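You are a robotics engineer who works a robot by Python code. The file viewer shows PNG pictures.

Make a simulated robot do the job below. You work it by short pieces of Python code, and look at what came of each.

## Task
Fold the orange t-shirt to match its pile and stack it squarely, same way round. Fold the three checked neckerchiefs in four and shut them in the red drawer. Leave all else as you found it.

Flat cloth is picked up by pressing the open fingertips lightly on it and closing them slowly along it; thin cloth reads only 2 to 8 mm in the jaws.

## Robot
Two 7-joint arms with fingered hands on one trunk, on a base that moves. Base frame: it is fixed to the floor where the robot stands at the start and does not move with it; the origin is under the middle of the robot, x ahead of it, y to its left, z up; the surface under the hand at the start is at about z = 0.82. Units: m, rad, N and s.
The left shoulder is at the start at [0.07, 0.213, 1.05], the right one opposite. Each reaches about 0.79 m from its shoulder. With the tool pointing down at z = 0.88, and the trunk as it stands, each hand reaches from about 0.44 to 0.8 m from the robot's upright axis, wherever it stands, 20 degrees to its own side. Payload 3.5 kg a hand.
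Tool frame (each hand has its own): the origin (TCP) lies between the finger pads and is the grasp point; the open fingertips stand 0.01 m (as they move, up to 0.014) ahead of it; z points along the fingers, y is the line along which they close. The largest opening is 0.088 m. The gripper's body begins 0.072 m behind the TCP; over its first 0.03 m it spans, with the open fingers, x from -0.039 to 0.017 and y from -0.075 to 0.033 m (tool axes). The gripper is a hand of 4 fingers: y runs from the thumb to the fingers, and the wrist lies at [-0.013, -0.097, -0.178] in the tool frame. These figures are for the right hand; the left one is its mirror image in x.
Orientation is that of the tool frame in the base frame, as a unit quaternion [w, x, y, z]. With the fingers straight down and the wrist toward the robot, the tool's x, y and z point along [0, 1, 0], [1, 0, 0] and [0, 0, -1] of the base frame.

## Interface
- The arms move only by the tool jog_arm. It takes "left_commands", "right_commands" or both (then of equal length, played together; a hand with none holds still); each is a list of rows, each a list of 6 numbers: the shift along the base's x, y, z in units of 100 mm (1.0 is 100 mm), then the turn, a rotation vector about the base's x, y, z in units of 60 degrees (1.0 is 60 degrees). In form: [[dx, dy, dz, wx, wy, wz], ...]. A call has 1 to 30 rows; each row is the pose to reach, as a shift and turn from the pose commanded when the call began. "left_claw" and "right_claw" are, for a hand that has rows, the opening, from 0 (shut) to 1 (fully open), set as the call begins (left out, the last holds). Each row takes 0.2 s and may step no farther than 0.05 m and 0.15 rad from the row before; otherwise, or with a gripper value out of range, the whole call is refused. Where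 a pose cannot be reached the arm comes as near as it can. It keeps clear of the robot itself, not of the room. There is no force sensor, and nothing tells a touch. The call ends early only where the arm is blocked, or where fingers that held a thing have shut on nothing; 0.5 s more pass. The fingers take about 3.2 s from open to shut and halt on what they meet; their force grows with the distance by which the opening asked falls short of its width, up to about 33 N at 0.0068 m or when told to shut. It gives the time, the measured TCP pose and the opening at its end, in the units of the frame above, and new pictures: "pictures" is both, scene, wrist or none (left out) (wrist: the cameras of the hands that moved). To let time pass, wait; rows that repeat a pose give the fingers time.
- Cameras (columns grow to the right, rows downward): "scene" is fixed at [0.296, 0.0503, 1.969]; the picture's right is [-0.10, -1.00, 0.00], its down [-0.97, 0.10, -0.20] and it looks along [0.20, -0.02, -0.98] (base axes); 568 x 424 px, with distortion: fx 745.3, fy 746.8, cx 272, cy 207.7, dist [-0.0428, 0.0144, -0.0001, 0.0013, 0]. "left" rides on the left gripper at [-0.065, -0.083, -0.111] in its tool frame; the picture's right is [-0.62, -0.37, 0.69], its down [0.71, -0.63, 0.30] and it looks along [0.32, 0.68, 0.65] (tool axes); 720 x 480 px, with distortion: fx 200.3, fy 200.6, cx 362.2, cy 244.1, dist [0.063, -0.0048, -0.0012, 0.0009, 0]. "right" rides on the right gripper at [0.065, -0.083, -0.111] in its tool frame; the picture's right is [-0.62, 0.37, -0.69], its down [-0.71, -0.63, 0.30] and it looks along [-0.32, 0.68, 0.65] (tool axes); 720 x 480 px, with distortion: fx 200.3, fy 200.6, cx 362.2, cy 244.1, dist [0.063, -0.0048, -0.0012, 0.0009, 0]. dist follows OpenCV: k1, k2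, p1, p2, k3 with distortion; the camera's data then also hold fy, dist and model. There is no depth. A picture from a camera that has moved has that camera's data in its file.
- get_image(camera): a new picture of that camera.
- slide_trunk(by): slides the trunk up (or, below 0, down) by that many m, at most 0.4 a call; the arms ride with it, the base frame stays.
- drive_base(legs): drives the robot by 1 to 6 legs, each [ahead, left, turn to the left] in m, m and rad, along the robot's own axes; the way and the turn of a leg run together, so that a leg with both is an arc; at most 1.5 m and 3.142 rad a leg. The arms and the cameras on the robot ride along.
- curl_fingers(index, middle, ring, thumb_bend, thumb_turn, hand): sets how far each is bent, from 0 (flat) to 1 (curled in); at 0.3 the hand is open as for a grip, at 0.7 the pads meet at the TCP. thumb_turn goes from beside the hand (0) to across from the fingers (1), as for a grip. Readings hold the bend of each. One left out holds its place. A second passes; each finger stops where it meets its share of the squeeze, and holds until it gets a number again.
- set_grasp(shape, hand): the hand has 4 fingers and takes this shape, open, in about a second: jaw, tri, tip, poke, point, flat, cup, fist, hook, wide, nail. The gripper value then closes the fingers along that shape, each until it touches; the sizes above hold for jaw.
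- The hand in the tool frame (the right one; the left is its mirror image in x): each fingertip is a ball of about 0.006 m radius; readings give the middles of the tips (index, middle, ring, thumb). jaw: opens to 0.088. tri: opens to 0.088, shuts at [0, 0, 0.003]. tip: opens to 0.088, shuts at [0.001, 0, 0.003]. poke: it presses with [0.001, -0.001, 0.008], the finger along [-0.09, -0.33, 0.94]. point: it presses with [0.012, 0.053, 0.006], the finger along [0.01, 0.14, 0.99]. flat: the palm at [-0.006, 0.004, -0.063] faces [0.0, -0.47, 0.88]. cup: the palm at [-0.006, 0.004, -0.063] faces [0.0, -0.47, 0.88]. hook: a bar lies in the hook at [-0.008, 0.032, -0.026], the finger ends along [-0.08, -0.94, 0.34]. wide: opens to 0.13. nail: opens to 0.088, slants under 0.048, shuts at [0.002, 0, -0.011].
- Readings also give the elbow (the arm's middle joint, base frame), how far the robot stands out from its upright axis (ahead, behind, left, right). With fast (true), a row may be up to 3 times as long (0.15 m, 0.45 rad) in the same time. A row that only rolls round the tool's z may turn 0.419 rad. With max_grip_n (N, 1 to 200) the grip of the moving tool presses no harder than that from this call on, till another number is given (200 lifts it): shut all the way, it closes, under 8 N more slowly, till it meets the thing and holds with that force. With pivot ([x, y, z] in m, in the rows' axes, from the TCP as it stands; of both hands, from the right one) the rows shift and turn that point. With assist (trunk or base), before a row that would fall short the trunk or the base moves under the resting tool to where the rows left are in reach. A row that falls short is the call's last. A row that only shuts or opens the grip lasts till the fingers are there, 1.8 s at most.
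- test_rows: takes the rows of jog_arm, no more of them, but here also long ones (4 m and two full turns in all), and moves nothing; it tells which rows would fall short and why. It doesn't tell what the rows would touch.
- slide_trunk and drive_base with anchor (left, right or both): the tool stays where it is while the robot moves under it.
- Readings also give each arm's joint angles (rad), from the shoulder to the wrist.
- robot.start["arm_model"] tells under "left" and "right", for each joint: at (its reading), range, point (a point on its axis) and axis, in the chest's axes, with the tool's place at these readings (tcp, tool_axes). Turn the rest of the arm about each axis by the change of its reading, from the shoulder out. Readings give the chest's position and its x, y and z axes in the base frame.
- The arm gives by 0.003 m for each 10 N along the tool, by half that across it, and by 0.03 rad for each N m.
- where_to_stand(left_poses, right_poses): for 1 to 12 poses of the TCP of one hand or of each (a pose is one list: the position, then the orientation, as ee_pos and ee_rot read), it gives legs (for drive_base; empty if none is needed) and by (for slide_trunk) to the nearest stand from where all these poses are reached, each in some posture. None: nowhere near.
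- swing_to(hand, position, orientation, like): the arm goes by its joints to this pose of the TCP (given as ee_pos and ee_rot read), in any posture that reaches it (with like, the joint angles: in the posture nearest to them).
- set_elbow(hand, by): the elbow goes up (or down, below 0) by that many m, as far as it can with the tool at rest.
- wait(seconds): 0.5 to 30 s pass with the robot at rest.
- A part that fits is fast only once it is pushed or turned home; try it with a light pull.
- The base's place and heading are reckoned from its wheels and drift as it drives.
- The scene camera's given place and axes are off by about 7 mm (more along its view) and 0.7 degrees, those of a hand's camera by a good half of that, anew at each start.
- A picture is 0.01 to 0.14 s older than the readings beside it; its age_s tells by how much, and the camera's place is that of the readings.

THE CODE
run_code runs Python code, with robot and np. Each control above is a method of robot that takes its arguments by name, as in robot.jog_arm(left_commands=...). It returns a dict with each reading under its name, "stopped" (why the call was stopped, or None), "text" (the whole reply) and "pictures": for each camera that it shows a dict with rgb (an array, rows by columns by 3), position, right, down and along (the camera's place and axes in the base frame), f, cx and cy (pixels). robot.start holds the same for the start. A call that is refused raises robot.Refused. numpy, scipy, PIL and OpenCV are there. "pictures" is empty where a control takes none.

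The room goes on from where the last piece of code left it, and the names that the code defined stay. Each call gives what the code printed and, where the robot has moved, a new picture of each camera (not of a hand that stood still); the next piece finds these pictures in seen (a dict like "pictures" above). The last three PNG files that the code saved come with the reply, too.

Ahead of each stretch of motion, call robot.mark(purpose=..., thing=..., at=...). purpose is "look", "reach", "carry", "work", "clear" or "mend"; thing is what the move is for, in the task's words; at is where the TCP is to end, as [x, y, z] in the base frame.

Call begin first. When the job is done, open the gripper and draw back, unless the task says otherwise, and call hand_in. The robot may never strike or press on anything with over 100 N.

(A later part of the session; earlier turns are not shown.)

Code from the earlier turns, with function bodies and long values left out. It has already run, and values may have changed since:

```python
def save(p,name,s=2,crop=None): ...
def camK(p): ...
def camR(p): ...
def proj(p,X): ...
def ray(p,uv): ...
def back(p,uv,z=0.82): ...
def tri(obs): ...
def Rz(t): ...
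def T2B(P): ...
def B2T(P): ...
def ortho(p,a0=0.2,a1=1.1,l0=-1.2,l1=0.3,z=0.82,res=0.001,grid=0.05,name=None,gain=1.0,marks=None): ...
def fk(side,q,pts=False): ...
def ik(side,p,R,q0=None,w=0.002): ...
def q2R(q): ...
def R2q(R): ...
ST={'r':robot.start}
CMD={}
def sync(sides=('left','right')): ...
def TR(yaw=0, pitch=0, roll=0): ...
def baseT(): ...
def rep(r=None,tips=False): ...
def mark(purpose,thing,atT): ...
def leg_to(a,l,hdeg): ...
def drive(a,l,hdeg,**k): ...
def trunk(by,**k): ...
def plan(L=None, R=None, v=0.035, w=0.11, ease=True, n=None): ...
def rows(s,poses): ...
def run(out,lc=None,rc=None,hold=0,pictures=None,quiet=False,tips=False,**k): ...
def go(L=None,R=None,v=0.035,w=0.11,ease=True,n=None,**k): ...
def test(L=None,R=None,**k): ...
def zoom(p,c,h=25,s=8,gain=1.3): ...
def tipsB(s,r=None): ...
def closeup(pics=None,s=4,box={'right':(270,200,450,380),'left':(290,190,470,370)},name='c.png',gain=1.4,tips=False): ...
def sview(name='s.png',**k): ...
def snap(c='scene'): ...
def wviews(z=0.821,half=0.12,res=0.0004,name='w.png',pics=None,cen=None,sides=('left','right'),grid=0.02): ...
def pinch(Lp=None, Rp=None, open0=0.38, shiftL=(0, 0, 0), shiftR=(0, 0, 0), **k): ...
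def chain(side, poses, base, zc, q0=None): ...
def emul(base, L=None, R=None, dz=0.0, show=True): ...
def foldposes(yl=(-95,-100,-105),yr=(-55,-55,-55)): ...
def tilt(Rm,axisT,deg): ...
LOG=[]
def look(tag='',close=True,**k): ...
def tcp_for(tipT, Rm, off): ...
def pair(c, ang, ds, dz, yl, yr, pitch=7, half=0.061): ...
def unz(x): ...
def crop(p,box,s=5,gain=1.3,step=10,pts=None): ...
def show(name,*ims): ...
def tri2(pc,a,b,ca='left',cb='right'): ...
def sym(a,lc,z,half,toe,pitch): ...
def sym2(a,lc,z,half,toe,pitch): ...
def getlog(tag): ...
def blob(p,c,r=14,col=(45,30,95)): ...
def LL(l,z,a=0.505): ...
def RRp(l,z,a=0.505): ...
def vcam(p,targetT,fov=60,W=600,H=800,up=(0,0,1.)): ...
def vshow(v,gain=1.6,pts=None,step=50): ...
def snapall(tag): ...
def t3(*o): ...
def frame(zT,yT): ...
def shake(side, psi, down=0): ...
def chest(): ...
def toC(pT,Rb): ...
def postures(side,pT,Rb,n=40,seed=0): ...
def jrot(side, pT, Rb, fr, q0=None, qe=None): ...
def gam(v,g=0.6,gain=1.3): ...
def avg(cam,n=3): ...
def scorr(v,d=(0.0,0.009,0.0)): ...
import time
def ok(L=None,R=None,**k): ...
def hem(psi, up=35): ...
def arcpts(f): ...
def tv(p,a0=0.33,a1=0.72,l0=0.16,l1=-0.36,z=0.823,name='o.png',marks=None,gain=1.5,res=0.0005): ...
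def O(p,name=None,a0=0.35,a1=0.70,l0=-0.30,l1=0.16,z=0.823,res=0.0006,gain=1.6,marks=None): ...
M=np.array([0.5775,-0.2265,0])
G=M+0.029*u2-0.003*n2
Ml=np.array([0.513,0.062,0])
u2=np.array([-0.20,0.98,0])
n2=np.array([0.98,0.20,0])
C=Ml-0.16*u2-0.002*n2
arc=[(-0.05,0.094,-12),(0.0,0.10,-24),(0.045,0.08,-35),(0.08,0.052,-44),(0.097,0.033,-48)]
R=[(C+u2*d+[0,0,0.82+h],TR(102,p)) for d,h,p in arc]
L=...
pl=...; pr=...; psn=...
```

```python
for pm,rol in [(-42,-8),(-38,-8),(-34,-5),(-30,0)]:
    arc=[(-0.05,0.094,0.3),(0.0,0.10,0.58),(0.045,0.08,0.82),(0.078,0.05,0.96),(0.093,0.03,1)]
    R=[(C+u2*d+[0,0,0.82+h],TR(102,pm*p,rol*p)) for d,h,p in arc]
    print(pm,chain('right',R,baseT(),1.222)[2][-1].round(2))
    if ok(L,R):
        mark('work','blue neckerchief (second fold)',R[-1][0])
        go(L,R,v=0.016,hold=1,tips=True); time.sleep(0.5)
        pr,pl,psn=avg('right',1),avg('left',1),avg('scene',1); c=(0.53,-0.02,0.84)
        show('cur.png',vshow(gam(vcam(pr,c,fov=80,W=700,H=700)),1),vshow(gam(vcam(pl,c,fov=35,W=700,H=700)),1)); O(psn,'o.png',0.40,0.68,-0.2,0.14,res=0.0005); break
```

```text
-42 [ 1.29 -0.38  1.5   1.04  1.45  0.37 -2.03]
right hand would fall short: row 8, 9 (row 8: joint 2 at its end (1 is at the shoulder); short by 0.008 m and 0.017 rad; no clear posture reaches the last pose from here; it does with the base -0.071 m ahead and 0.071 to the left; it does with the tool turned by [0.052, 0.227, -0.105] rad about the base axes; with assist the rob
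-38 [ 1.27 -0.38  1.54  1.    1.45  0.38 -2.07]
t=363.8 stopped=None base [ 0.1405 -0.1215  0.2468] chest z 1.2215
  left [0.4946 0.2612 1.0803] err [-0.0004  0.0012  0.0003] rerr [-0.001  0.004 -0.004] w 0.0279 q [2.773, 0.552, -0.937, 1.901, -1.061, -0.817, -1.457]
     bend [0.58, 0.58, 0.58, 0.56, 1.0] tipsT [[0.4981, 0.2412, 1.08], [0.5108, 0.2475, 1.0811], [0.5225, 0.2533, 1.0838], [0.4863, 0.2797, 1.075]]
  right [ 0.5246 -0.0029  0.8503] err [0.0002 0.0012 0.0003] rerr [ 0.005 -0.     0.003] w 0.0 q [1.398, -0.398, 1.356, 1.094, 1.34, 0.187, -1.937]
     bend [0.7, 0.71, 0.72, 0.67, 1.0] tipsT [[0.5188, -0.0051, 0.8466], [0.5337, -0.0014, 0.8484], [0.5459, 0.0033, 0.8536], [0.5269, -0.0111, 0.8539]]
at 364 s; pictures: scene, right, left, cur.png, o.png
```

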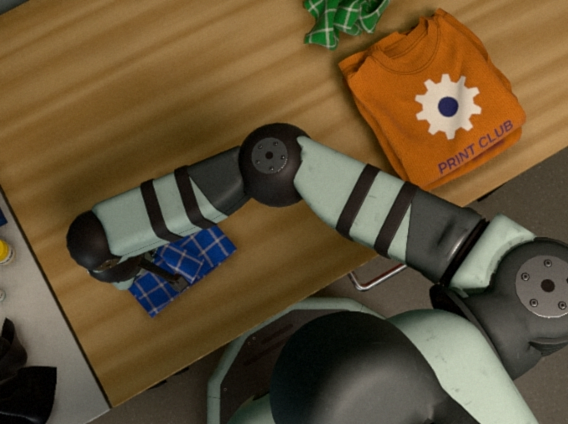

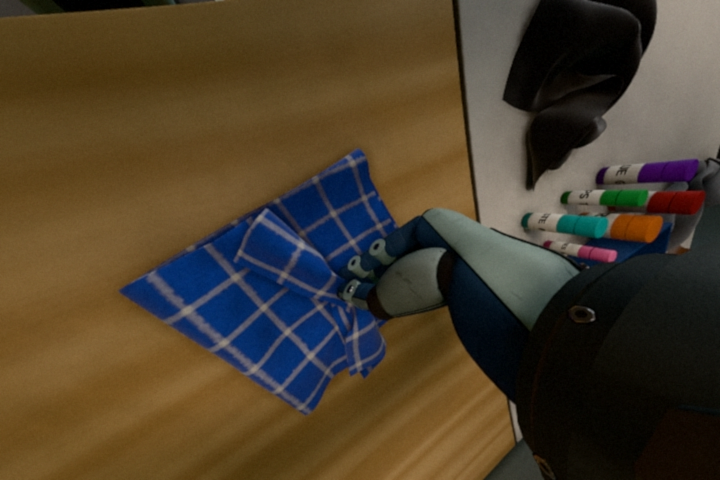

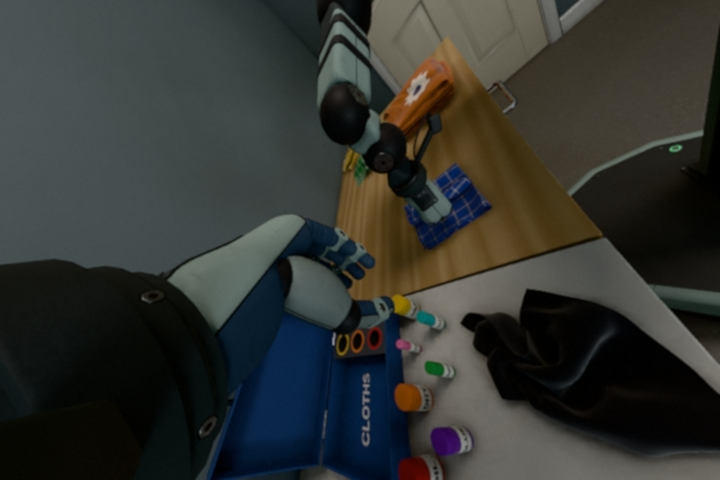

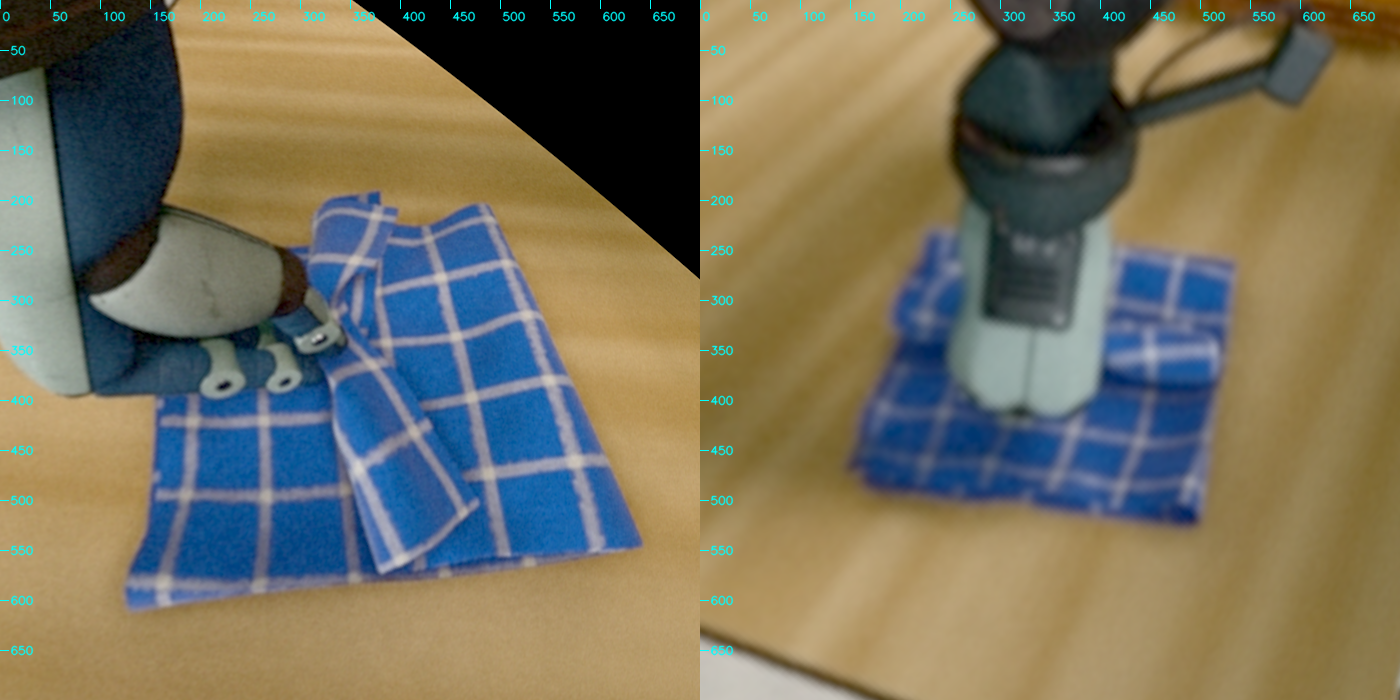

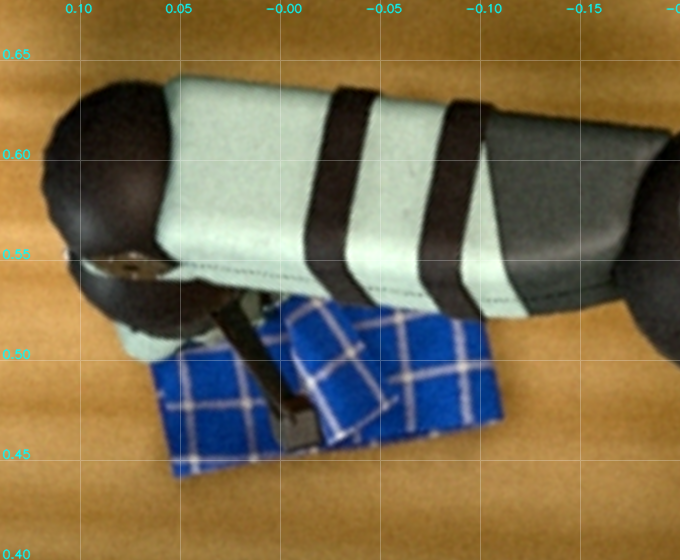

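```python
pR=B2T(CMD['right'][0])
mark('clear','blue neckerchief',pR+[0,0,0.04])
go(None,[(pR+0.007*u2+[0,0,0.002],TR(102,-35,-7))],n=2,quiet=True)
go(None,[(pR+0.012*u2+[0,0,0.008],TR(102,-28,-6))],n=5,rc=0.4,quiet=True)
go(None,[(pR+0.018*u2+[0,0,0.04],TR(102,-12,-2))],v=0.012,hold=2,tips=True); time.sleep(0.5)
pr,pl,psn=avg('right',1),avg('left',1),avg('scene',1); c=(0.53,-0.02,0.84)
show('cur.png',vshow(gam(vcam(pr,c,fov=80,W=700,H=700)),1),vshow(gam(vcam(pl,c,fov=35,W=700,H=700)),1))
```

```text
t=367.4 stopped=None base [ 0.1405 -0.1215  0.2468] chest z 1.222
  left [0.4948 0.2609 1.0803] err [-0.0002  0.0009  0.0003] rerr [-0.003  0.002 -0.004] w 0.0279 q [2.772, 0.553, -0.937, 1.901, -1.061, -0.815, -1.457]
     bend [0.58, 0.58, 0.58, 0.56, 1.0] tipsT [[0.4983, 0.2409, 1.0801], [0.511, 0.2472, 1.0812], [0.5227, 0.253, 1.0839], [0.4865, 0.2794, 1.075]]
  right [0.5206 0.015  0.89  ] err [-0.0003  0.0014  0.    ] rerr [ 0.002 -0.001  0.003] w 0.0357 q [1.375, -0.044, 1.548, 1.44, 1.1, 0.079, -1.944]
     bend [0.54, 0.54, 0.54, 0.54, 1.0] tipsT [[0.511, 0.0358, 0.8813], [0.5254, 0.038, 0.8829], [0.5381, 0.0429, 0.8858], [0.5253, -0.0086, 0.8929]]
at 367 s; pictures: scene, right, cur.png
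```

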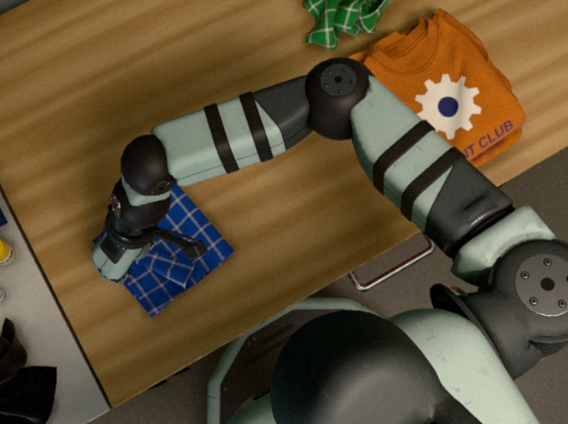

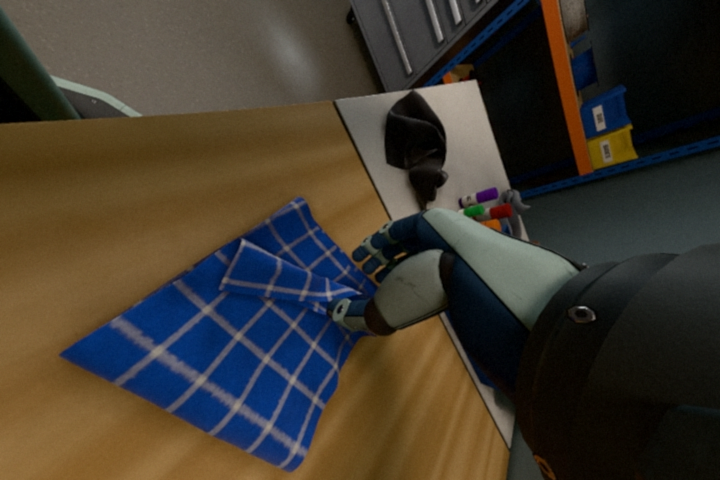

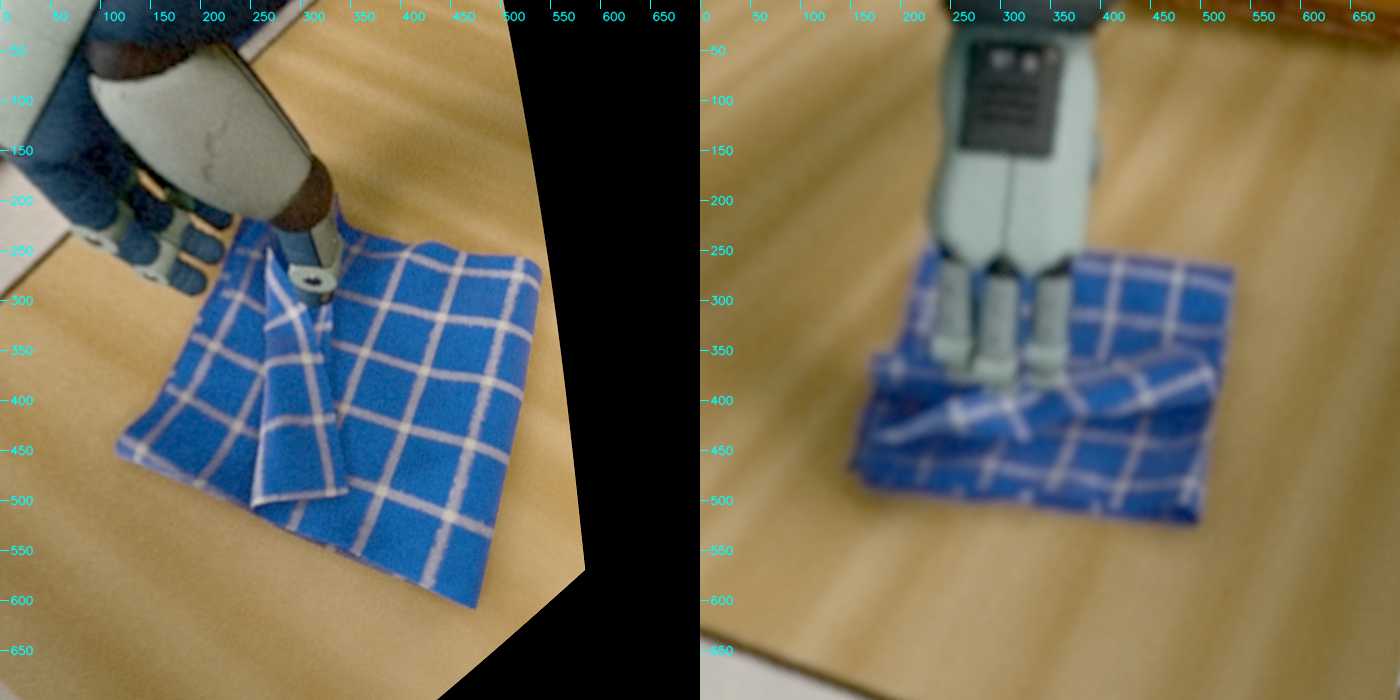

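```python
show('cur.png',O(pr,None,0.42,0.64,-0.14,0.10,z=0.83,res=0.0004),O(psn,None,0.42,0.64,-0.14,0.10,z=0.83,res=0.0004))
VR4=vcam(pr,c,fov=80,W=700,H=700); VL4=vcam(pl,c,fov=35,W=700,H=700)
t3((VR4,(347,490)),(VL4,(500,345))); t3((VR4,(252,505)),(VL4,(520,385))); t3((VR4,(268,247)),(VL4,(180,440))); t3((VR4,(475,607)),(VL4,(533,268))); t3((VR4,(118,452)),(VL4,(500,520)))
```

```text
[ 0.4727 -0.05    0.8381] [0.0042 0.0042] dist to hands [0.395 0.096]
[ 0.4527 -0.0211  0.8445] [0.0008 0.0008] dist to hands [0.37  0.089]
[0.5719 0.0527 0.8305] [0.0073 0.0073] dist to hands [0.334 0.087]
[ 0.4668 -0.1093  0.8401] [0.0016 0.0016] dist to hands [0.442 0.144]
[0.4413 0.0439 0.8328] [0. 0.] dist to hands [0.333 0.102]
at 367 s; pictures: cur.png
```

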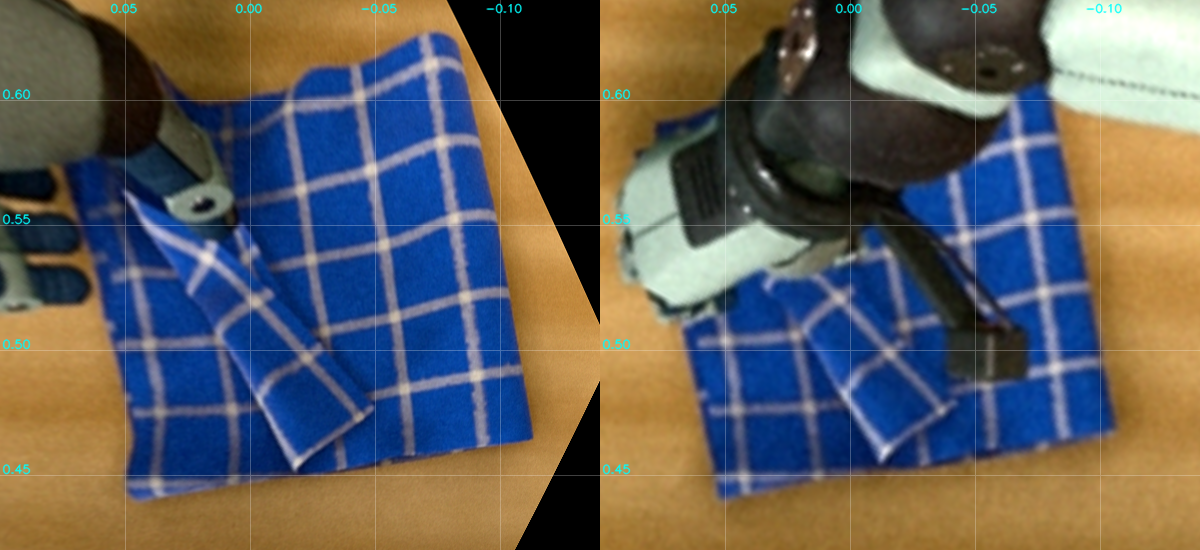

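```python
Rb=TR(110,-18); mid=np.array(ST['r']['right_fingertips'])[1]
def T4(tip,Rm,off=mid): return np.array(tip)-B2T(Rm@off)
R=[(T4((0.51,-0.045,0.868),Rb),Rb),(T4((0.506,-0.058,0.846),Rb),Rb),(T4((0.497,-0.035,0.8425),Rb),Rb),(T4((0.480,0.012,0.8415),Rb),Rb),(T4((0.472,0.038,0.843),Rb),Rb),(T4((0.472,0.042,0.885),Rb),Rb)]
if ok(None,R):
    mark('work','blue neckerchief (smooth the hem)',R[-2][0])
    go(None,R,v=0.014,hold=2); time.sleep(0.5)
    pr,pl,psn=avg('right',1),avg('left',1),avg('scene',1); c=(0.52,-0.02,0.84)
    show('cur.png',vshow(gam(vcam(pr,c,fov=80,W=700,H=700)),1),vshow(gam(vcam(pl,c,fov=35,W=700,H=700)),1))
```

```text
t=372.6 stopped=None base [ 0.1405 -0.1215  0.2468] chest z 1.2216
  left [0.4949 0.2606 1.0804] err [-0.0001  0.0006  0.0004] rerr [-0.001  0.004 -0.004] w 0.0279 q [2.773, 0.552, -0.937, 1.902, -1.061, -0.815, -1.457]
  right [0.4696 0.0206 0.8953] err [-0.0005  0.0011  0.0006] rerr [0.002 0.005 0.002] w 0.0357 q [1.391, -0.162, 1.548, 1.477, 1.237, 0.075, -1.892]
at 373 s; pictures: scene, right, cur.png
```

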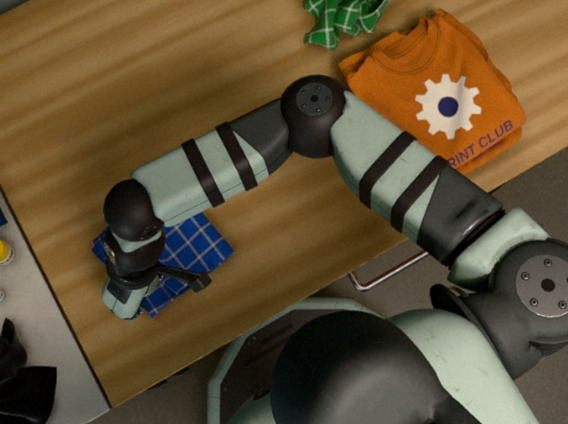

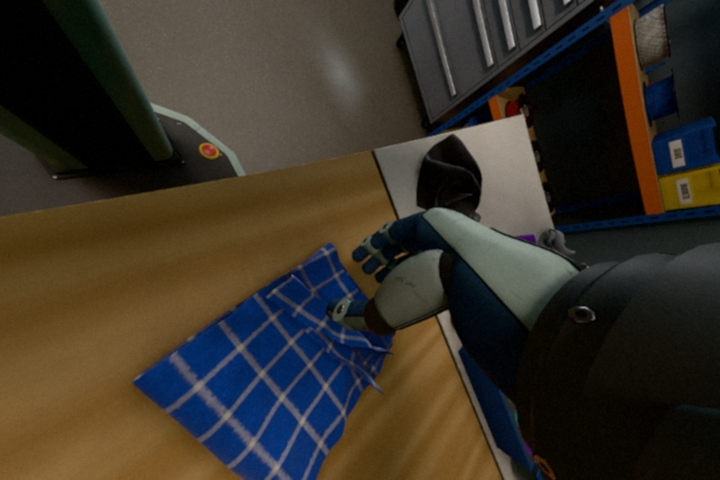

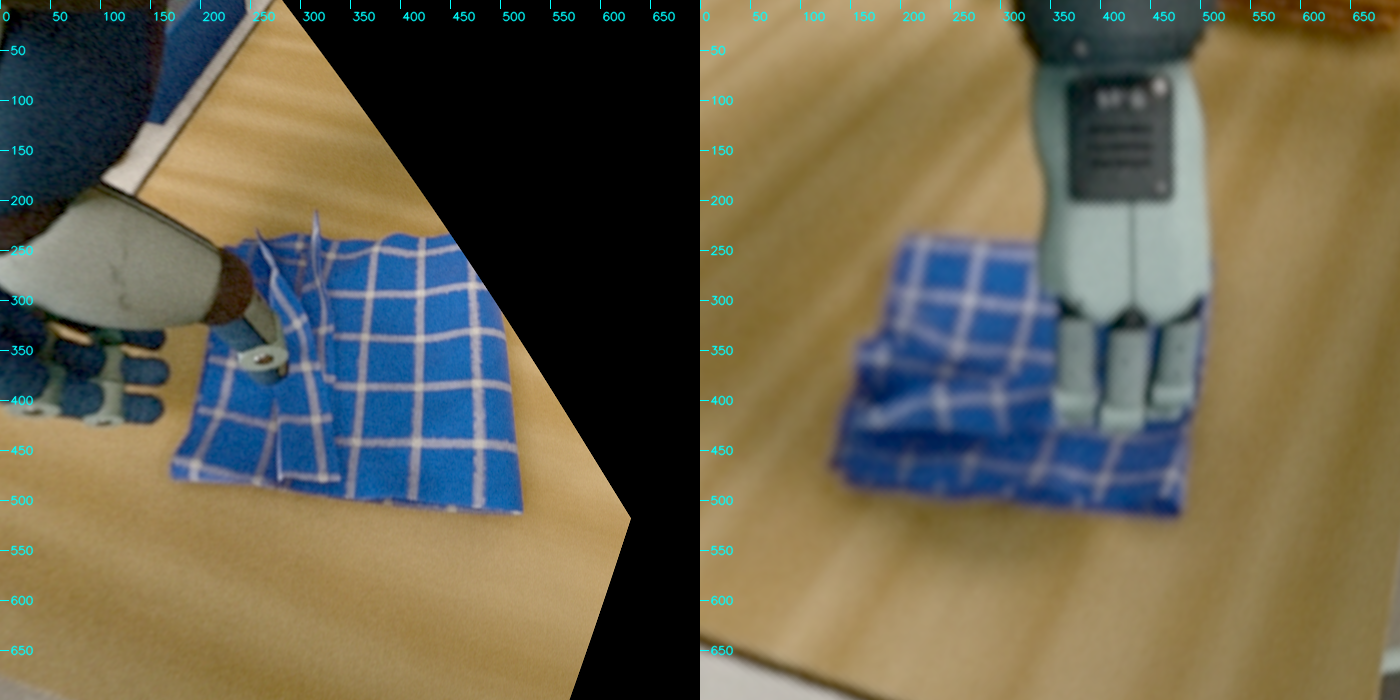

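```python
pr=avg('right',3); pl=avg('left',3)
show('cur.png',O(pr,None,0.42,0.64,-0.14,0.10,z=0.83,res=0.0003),vshow(gam(vcam(pr,(0.52,0.01,0.835),fov=35,W=700,H=733)),1))
VR4=vcam(pr,c,fov=80,W=700,H=700); VL4=vcam(pl,c,fov=35,W=700,H=700)
t3((VR4,(317,210)),(VL4,(155,342))); t3((VR4,(258,230)),(VL4,(165,422))); print(B2T(pr['position']))
```

```text
[0.5955 0.019  0.8544] [0. 0.] dist to hands [0.346 0.132]
[0.5775 0.051  0.8449] [0.0026 0.0026] dist to hands [0.326 0.123]
[ 0.424  -0.0448  1.028 ]
at 373 s; pictures: cur.png
```

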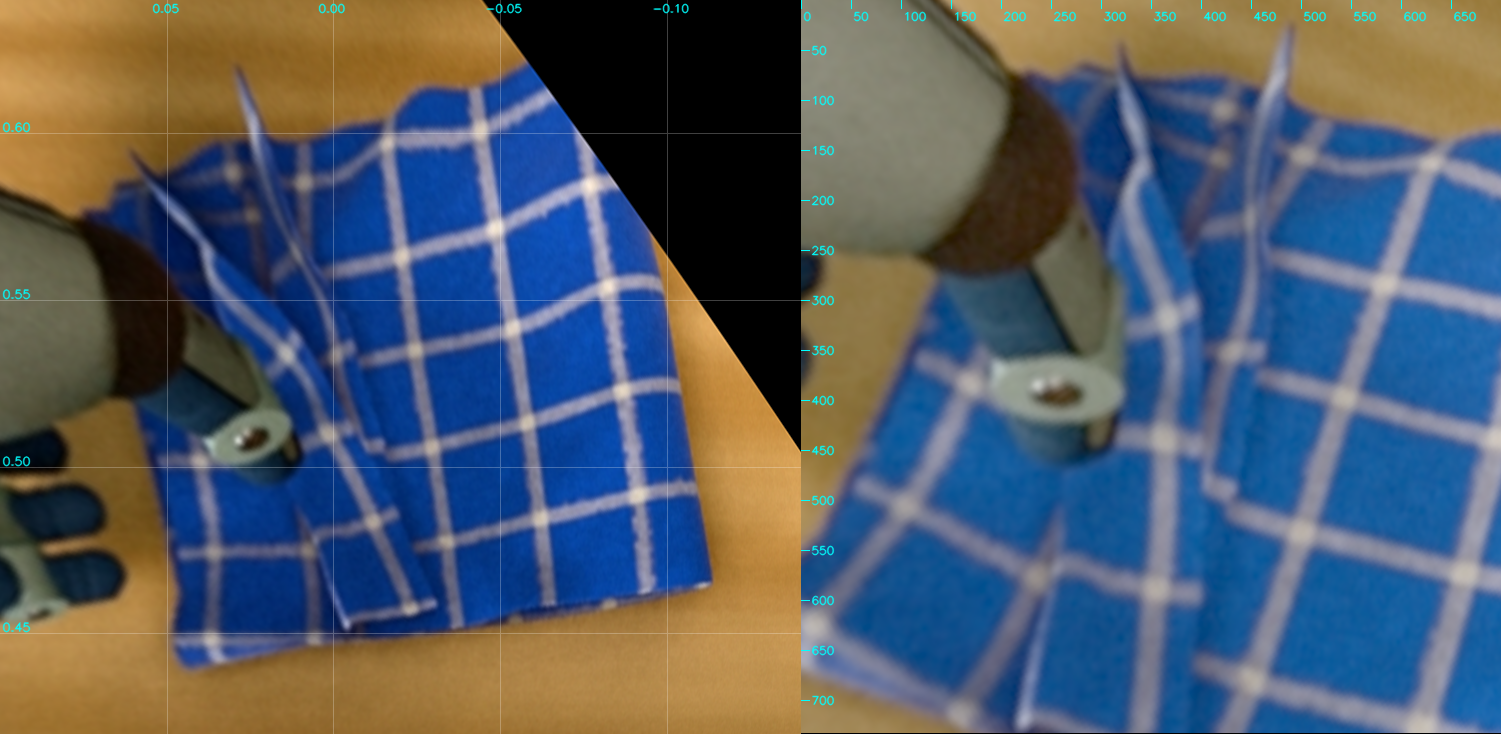

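```python
Rb=TR(108,-18)
R=[(T4((0.492,-0.022,0.872),Rb),Rb),(T4((0.496,-0.040,0.845),Rb),Rb),(T4((0.492,-0.026,0.8385),Rb),Rb),(T4((0.483,0.012,0.838),Rb),Rb),(T4((0.478,0.036,0.8385),Rb),Rb),(T4((0.474,0.055,0.844),Rb),Rb),(T4((0.474,0.058,0.885),Rb),Rb)]
if ok(None,R):
    mark('work','blue neckerchief (smooth the hem)',R[-2][0])
    go(None,R,v=0.014,hold=2); time.sleep(0.5)
    pr,pl,psn=avg('right',1),avg('left',1),avg('scene',1); c=(0.52,-0.02,0.84)
    show('cur.png',vshow(gam(vcam(pr,c,fov=80,W=700,H=700)),1),vshow(gam(vcam(pl,c,fov=35,W=700,H=700)),1))
```

```text
t=377.3 stopped=None base [ 0.1405 -0.1215  0.2468] chest z 1.2219
  left [0.4949 0.2606 1.0803] err [-0.0001  0.0006  0.0003] rerr [-0.001  0.004 -0.004] w 0.0279 q [2.772, 0.553, -0.937, 1.902, -1.061, -0.815, -1.457]
  right [0.4709 0.0368 0.8952] err [-0.0004  0.0012  0.0005] rerr [-0.002  0.001  0.005] w 0.0357 q [1.393, -0.22, 1.546, 1.401, 1.236, 0.082, -1.876]
at 377 s; pictures: scene, right, cur.png
```

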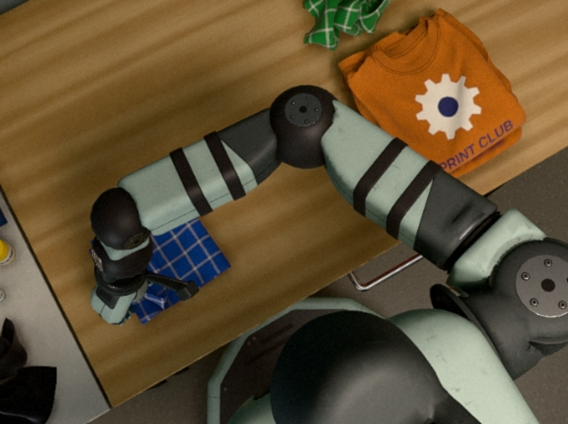

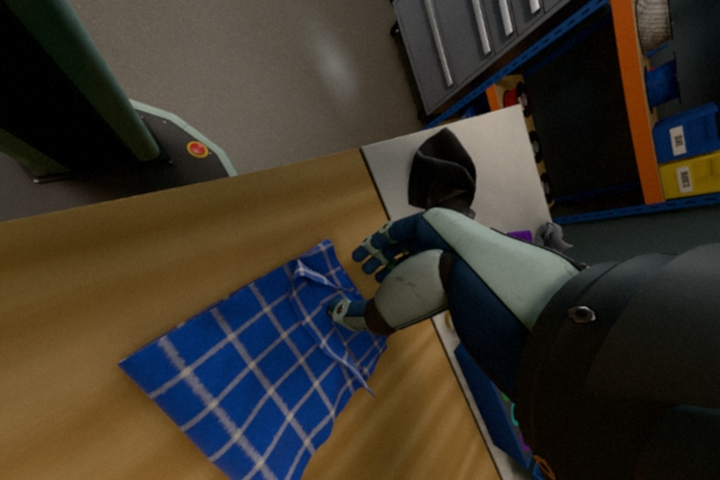

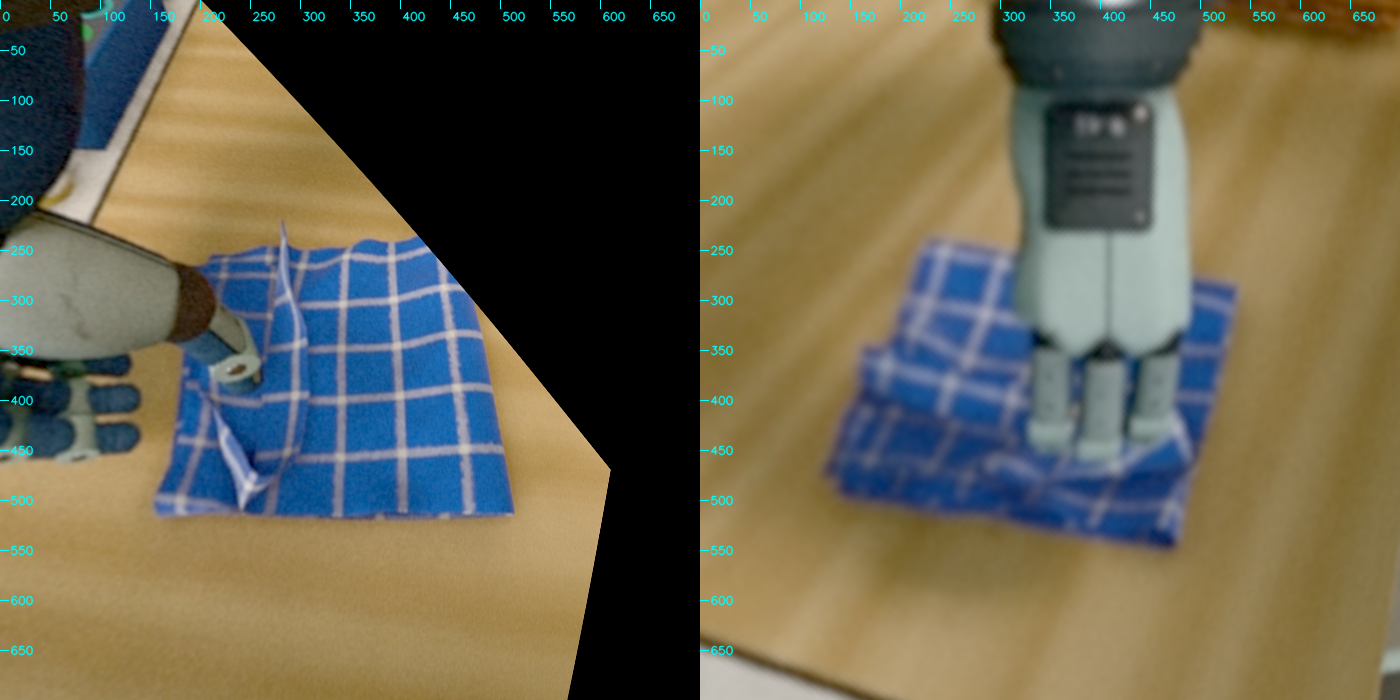

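```python
pr=avg('right',3); pl=avg('left',3)
show('cur.png',O(pr,None,0.42,0.64,-0.14,0.10,z=0.83,res=0.0003),vshow(gam(vcam(pr,(0.51,0.025,0.835),fov=38,W=700,H=733)),1))
VR4=vcam(pr,c,fov=80,W=700,H=700); VL4=vcam(pl,c,fov=35,W=700,H=700)
t3((VR4,(283,220)),(VL4,(162,347)));  t3((VR4,(255,487)),(VL4,(478,418))); print(B2T(pr['position']))
```

```text
[0.5905 0.022  0.8557] [0.0001 0.0001] dist to hands [0.341 0.127]
[0.4506 0.0139 0.8527] [0.002 0.002] dist to hands [0.339 0.052]
[ 0.4225 -0.0265  1.028 ]
at 377 s; pictures: cur.png
```

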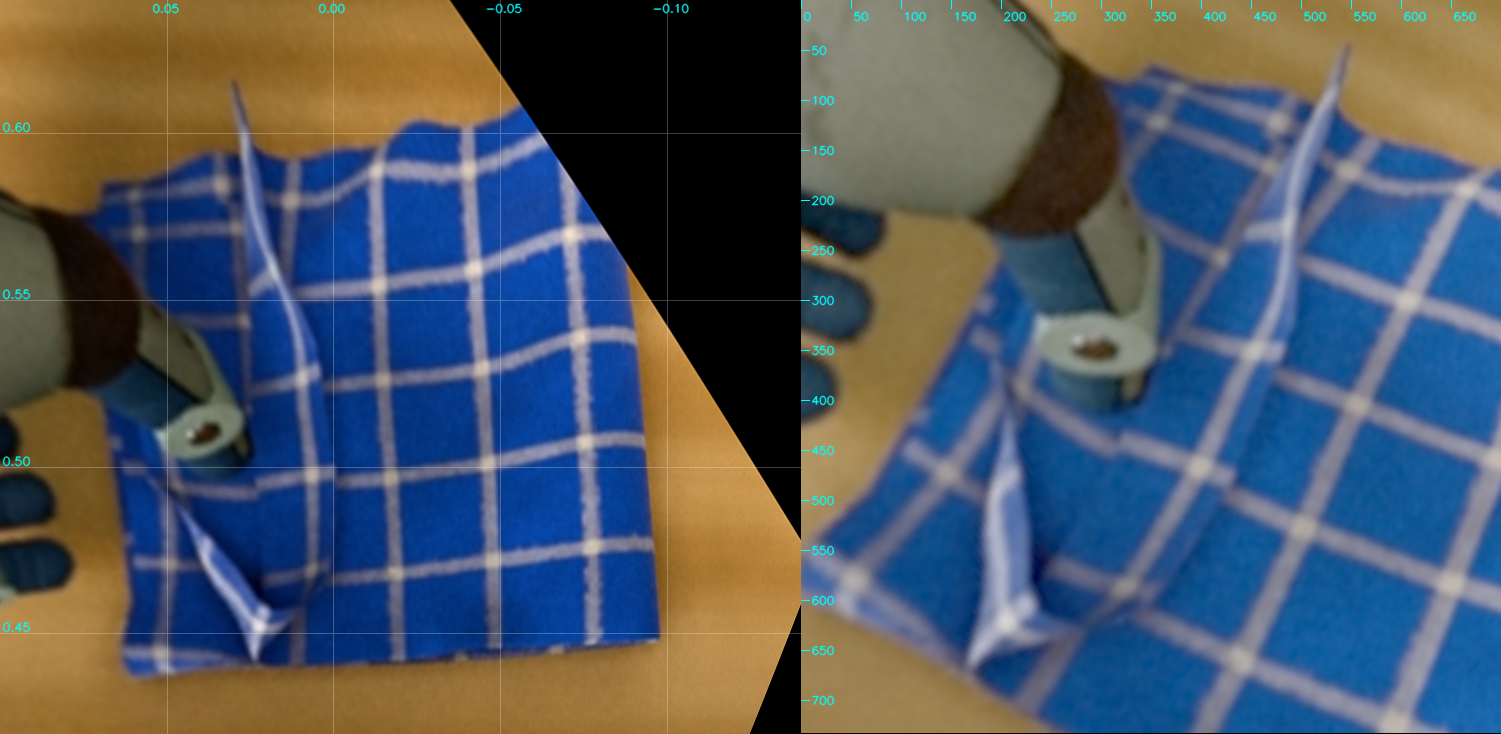

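```python
Rb=TR(95,-18); ix=np.array(ST['r']['right_fingertips'])[0]
pts=[(0.545,0.01,0.885),(0.586,-0.006,0.862),(0.586,-0.002,0.842),(0.566,0.024,0.8405),(0.525,0.038,0.8405),(0.475,0.042,0.8405),(0.445,0.052,0.843),(0.44,0.056,0.885)]
R=[(T4(p,Rb,ix),Rb) for p in pts]
if ok(None,R):
    mark('work','blue neckerchief (smooth the hem)',R[-2][0])
    go(None,R,v=0.018,hold=2); time.sleep(0.5)
    pr,pl,psn=avg('right',1),avg('left',1),avg('scene',1); c=(0.52,-0.02,0.84)
    show('cur.png',vshow(gam(vcam(pr,c,fov=70,W=700,H=700)),1),vshow(gam(vcam(pl,c,fov=35,W=700,H=700)),1))
```

```text
t=382.8 stopped=None base [ 0.1405 -0.1215  0.2468] chest z 1.2229
  left [0.4944 0.2605 1.0802] err [-0.0006  0.0005  0.0002] rerr [-0.001  0.004 -0.004] w 0.0279 q [2.77, 0.553, -0.937, 1.904, -1.059, -0.813, -1.461]
  right [0.4467 0.0359 0.8961] err [-0.0002  0.0007  0.0003] rerr [-0.001 -0.002  0.003] w 0.0357 q [1.415, -0.204, 1.501, 1.562, 1.196, 0.183, -1.518]
at 383 s; pictures: scene, right, cur.png
```

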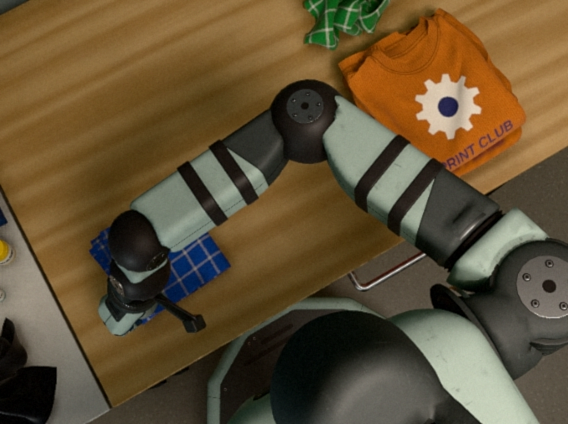

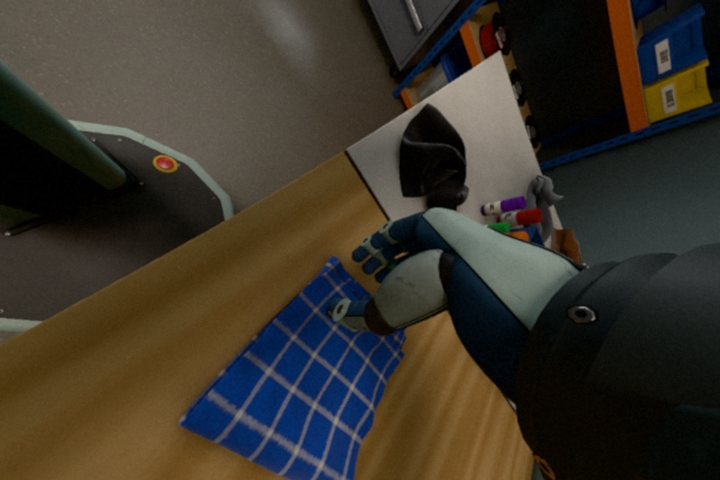

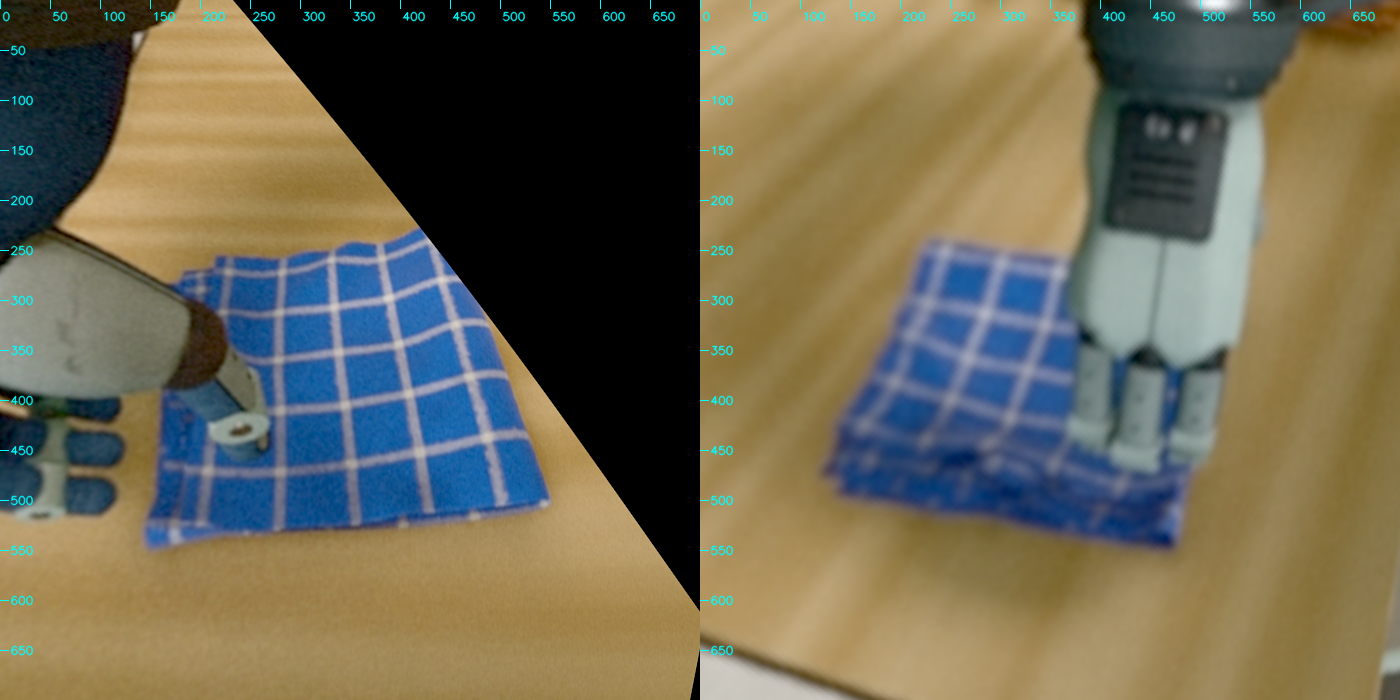

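```python
Rs=TR(70,1); c0=np.array([0.515,-0.008,0]); dv=np.array([-0.066,0.075,0])
R=[(c0+[-0.01,0.005,0.885],TR(80,-6)),(c0+[0,0,0.850],Rs),(c0+[0,0,0.835],Rs)]
R2=[(c0+dv+[0,0,0.835],Rs)]
if ok(None,R+R2):
    mark('carry','blue neckerchief',c0+dv+[0,0,0.835])
    go(None,R,v=0.016,rc=0.75,hold=2,tips=True)
    go(None,R2,v=0.016,tips=True)
    mark('clear','blue neckerchief',c0+dv+[0,0,0.9])
    go(None,[(c0+dv+[0,0,0.87],Rs),(c0+dv+[0.03,-0.06,0.93],TR(55,3))],v=0.03)
    psn=avg('scene',1); O(psn,'o.png',0.33,0.68,-0.2,0.18,res=0.0005)
```

```text
t=385.3 stopped=None base [ 0.1405 -0.1215  0.2468] chest z 1.2224
  left [0.4944 0.2603 1.0803] err [-0.0006  0.0003  0.0003] rerr [-0.001  0.004 -0.004] w 0.0279 q [2.772, 0.555, -0.939, 1.901, -1.061, -0.815, -1.459]
     bend [0.58, 0.58, 0.58, 0.56, 1.0] tipsT [[0.4979, 0.2403, 1.08], [0.5107, 0.2466, 1.0811], [0.5223, 0.2524, 1.0838], [0.4861, 0.2788, 1.075]]
  right [ 0.5148 -0.0073  0.8351] err [-0.0002  0.0007  0.0001] rerr [ 0.001  0.001 -0.001] w 0.0643 q [1.159, 0.237, 1.452, 1.742, 0.679, 0.503, -1.642]
     bend [0.41, 0.4, 0.4, 0.41, 0.99] tipsT [[0.5224, 0.0299, 0.8323], [0.5384, 0.0261, 0.8329], [0.5503, 0.0211, 0.8353], [0.5012, -0.045, 0.8319]]
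t=387.3 stopped=None base [ 0.1405 -0.1215  0.2468] chest z 1.2224
  left [0.4945 0.2605 1.0803] err [-0.0005  0.0005  0.0003] rerr [-0.001  0.004 -0.004] w 0.0279 q [2.77, 0.553, -0.937, 1.902, -1.059, -0.813, -1.459]
     bend [0.58, 0.58, 0.58, 0.56, 1.0] tipsT [[0.498, 0.2405, 1.08], [0.5107, 0.2468, 1.0811], [0.5224, 0.2526, 1.0838], [0.4862, 0.279, 1.075]]
  right [0.4483 0.0683 0.8349] err [-0.0007  0.0013 -0.0001] rerr [-0.001  0.002 -0.001] w 0.0643 q [1.086, -0.017, 1.443, 1.688, 0.74, 0.689, -1.515]
     bend [0.41, 0.4, 0.4, 0.41, 0.99] tipsT [[0.4559, 0.1055, 0.832], [0.4719, 0.1017, 0.8326], [0.4838, 0.0966, 0.835], [0.4347, 0.0306, 0.8318]]
t=388.9 stopped=None base [ 0.1405 -0.1215  0.2468] chest z 1.2219
  left [0.4945 0.2604 1.0803] err [-0.0005  0.0004  0.0003] rerr [-0.001  0.004 -0.004] w 0.0279 q [2.772, 0.555, -0.939, 1.901, -1.061, -0.817, -1.457]
  right [0.4788 0.0082 0.9304] err [-0.0002  0.0012  0.0004] rerr [ 0.005  0.001 -0.001] w 0.0643 q [1.225, 0.103, 1.679, 2.016, 1.227, 0.806, -0.908]
at 389 s; pictures: scene, right, o.png
```

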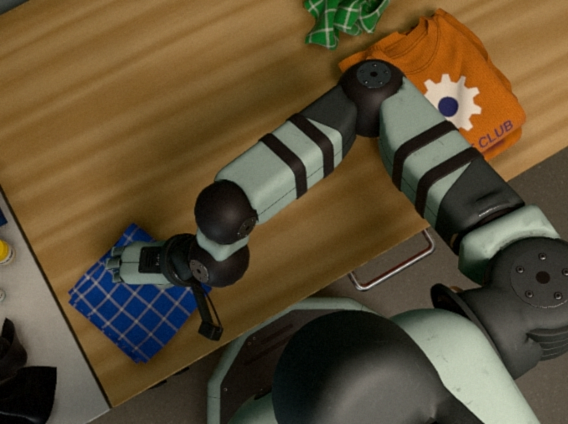

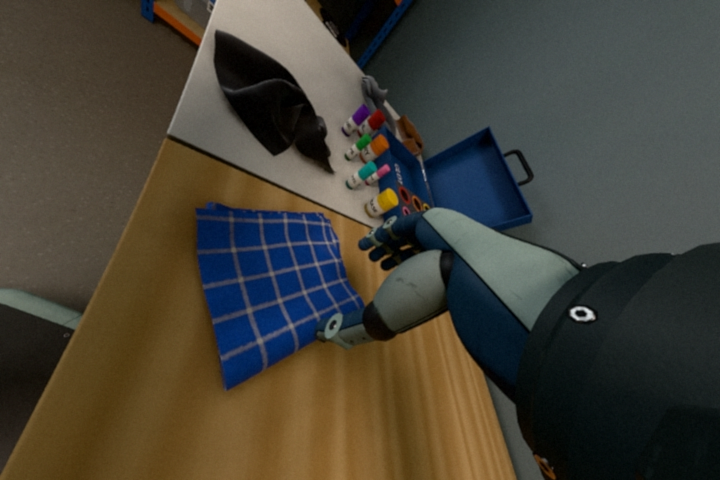

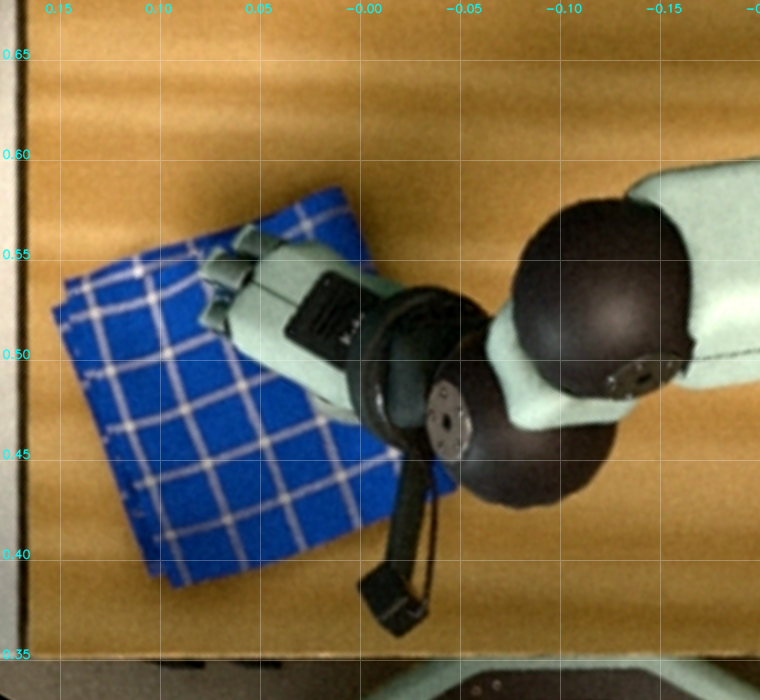

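```python
mark('reach','green neckerchief',(0.76,-0.39,0.97))
drive(0.15,-0.24,0)
Re=TR(10,15); pe=(0.76,-0.385,0.975)
Rm=jrot('right',pe,Re,[0.5])
R=[((0.60,-0.24,1.0),Rm[0]),(pe,Re)]
Rl=TR(-40,20); ple=(0.60,-0.02,1.05); Rml=jrot('left',ple,Rl,[0.5])
L=[((0.55,0.07,1.07),Rml[0]),(ple,Rl)]
if ok(L,R):
    go(L,R,v=0.04,rc=0.36,hold=1)
    pr,pl,psn=avg('right',2),avg('left',1),avg('scene',1); LOG.append(('green look',dict(right=pr,left=pl,scene=psn),ST['r']))
    show('cur.png',O(pr,None,0.64,0.94,-0.64,-0.33,z=0.83,res=0.0004),vshow(gam(vcam(pl,(0.78,-0.48,0.83),fov=28,W=750,H=750),0.7),1))
```

```text
t=390.7 stopped=None base [ 0.1556 -0.2447 -0.3261] chest z 1.2219
  left [0.5061 0.1386 1.0803] err [0. 0. 0.] rerr [0. 0. 0.] w 0.0279 q [2.772, 0.555, -0.939, 1.901, -1.061, -0.817, -1.459]
  right [ 0.4893 -0.1133  0.9304] err [0. 0. 0.] rerr [0. 0. 0.] w 0.0643 q [1.225, 0.099, 1.679, 2.014, 1.227, 0.806, -0.908]
right qe [ 1.31  0.75  1.76  1.73  0.77  0.72 -1.19]
left qe [ 2.53  0.3  -0.55  2.26 -1.04  0.12 -1.24]
t=394.3 stopped=None base [ 0.1555 -0.2445 -0.3261] chest z 1.2221
  left [ 0.5997 -0.0198  1.0507] err [-0.0003  0.0002  0.0007] rerr [-0.001  0.002 -0.002] w 0.0279 q [2.58, 0.358, -0.517, 2.281, -0.958, 0.098, -1.26]
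  right [ 0.759  -0.3846  0.9755] err [-0.001   0.0004  0.0005] rerr [-0.004 -0.003  0.001] w 0.0321 q [1.428, 0.756, 1.595, 1.754, 0.733, 0.702, -1.098]
at 394 s; pictures: scene, right, left, cur.png
```

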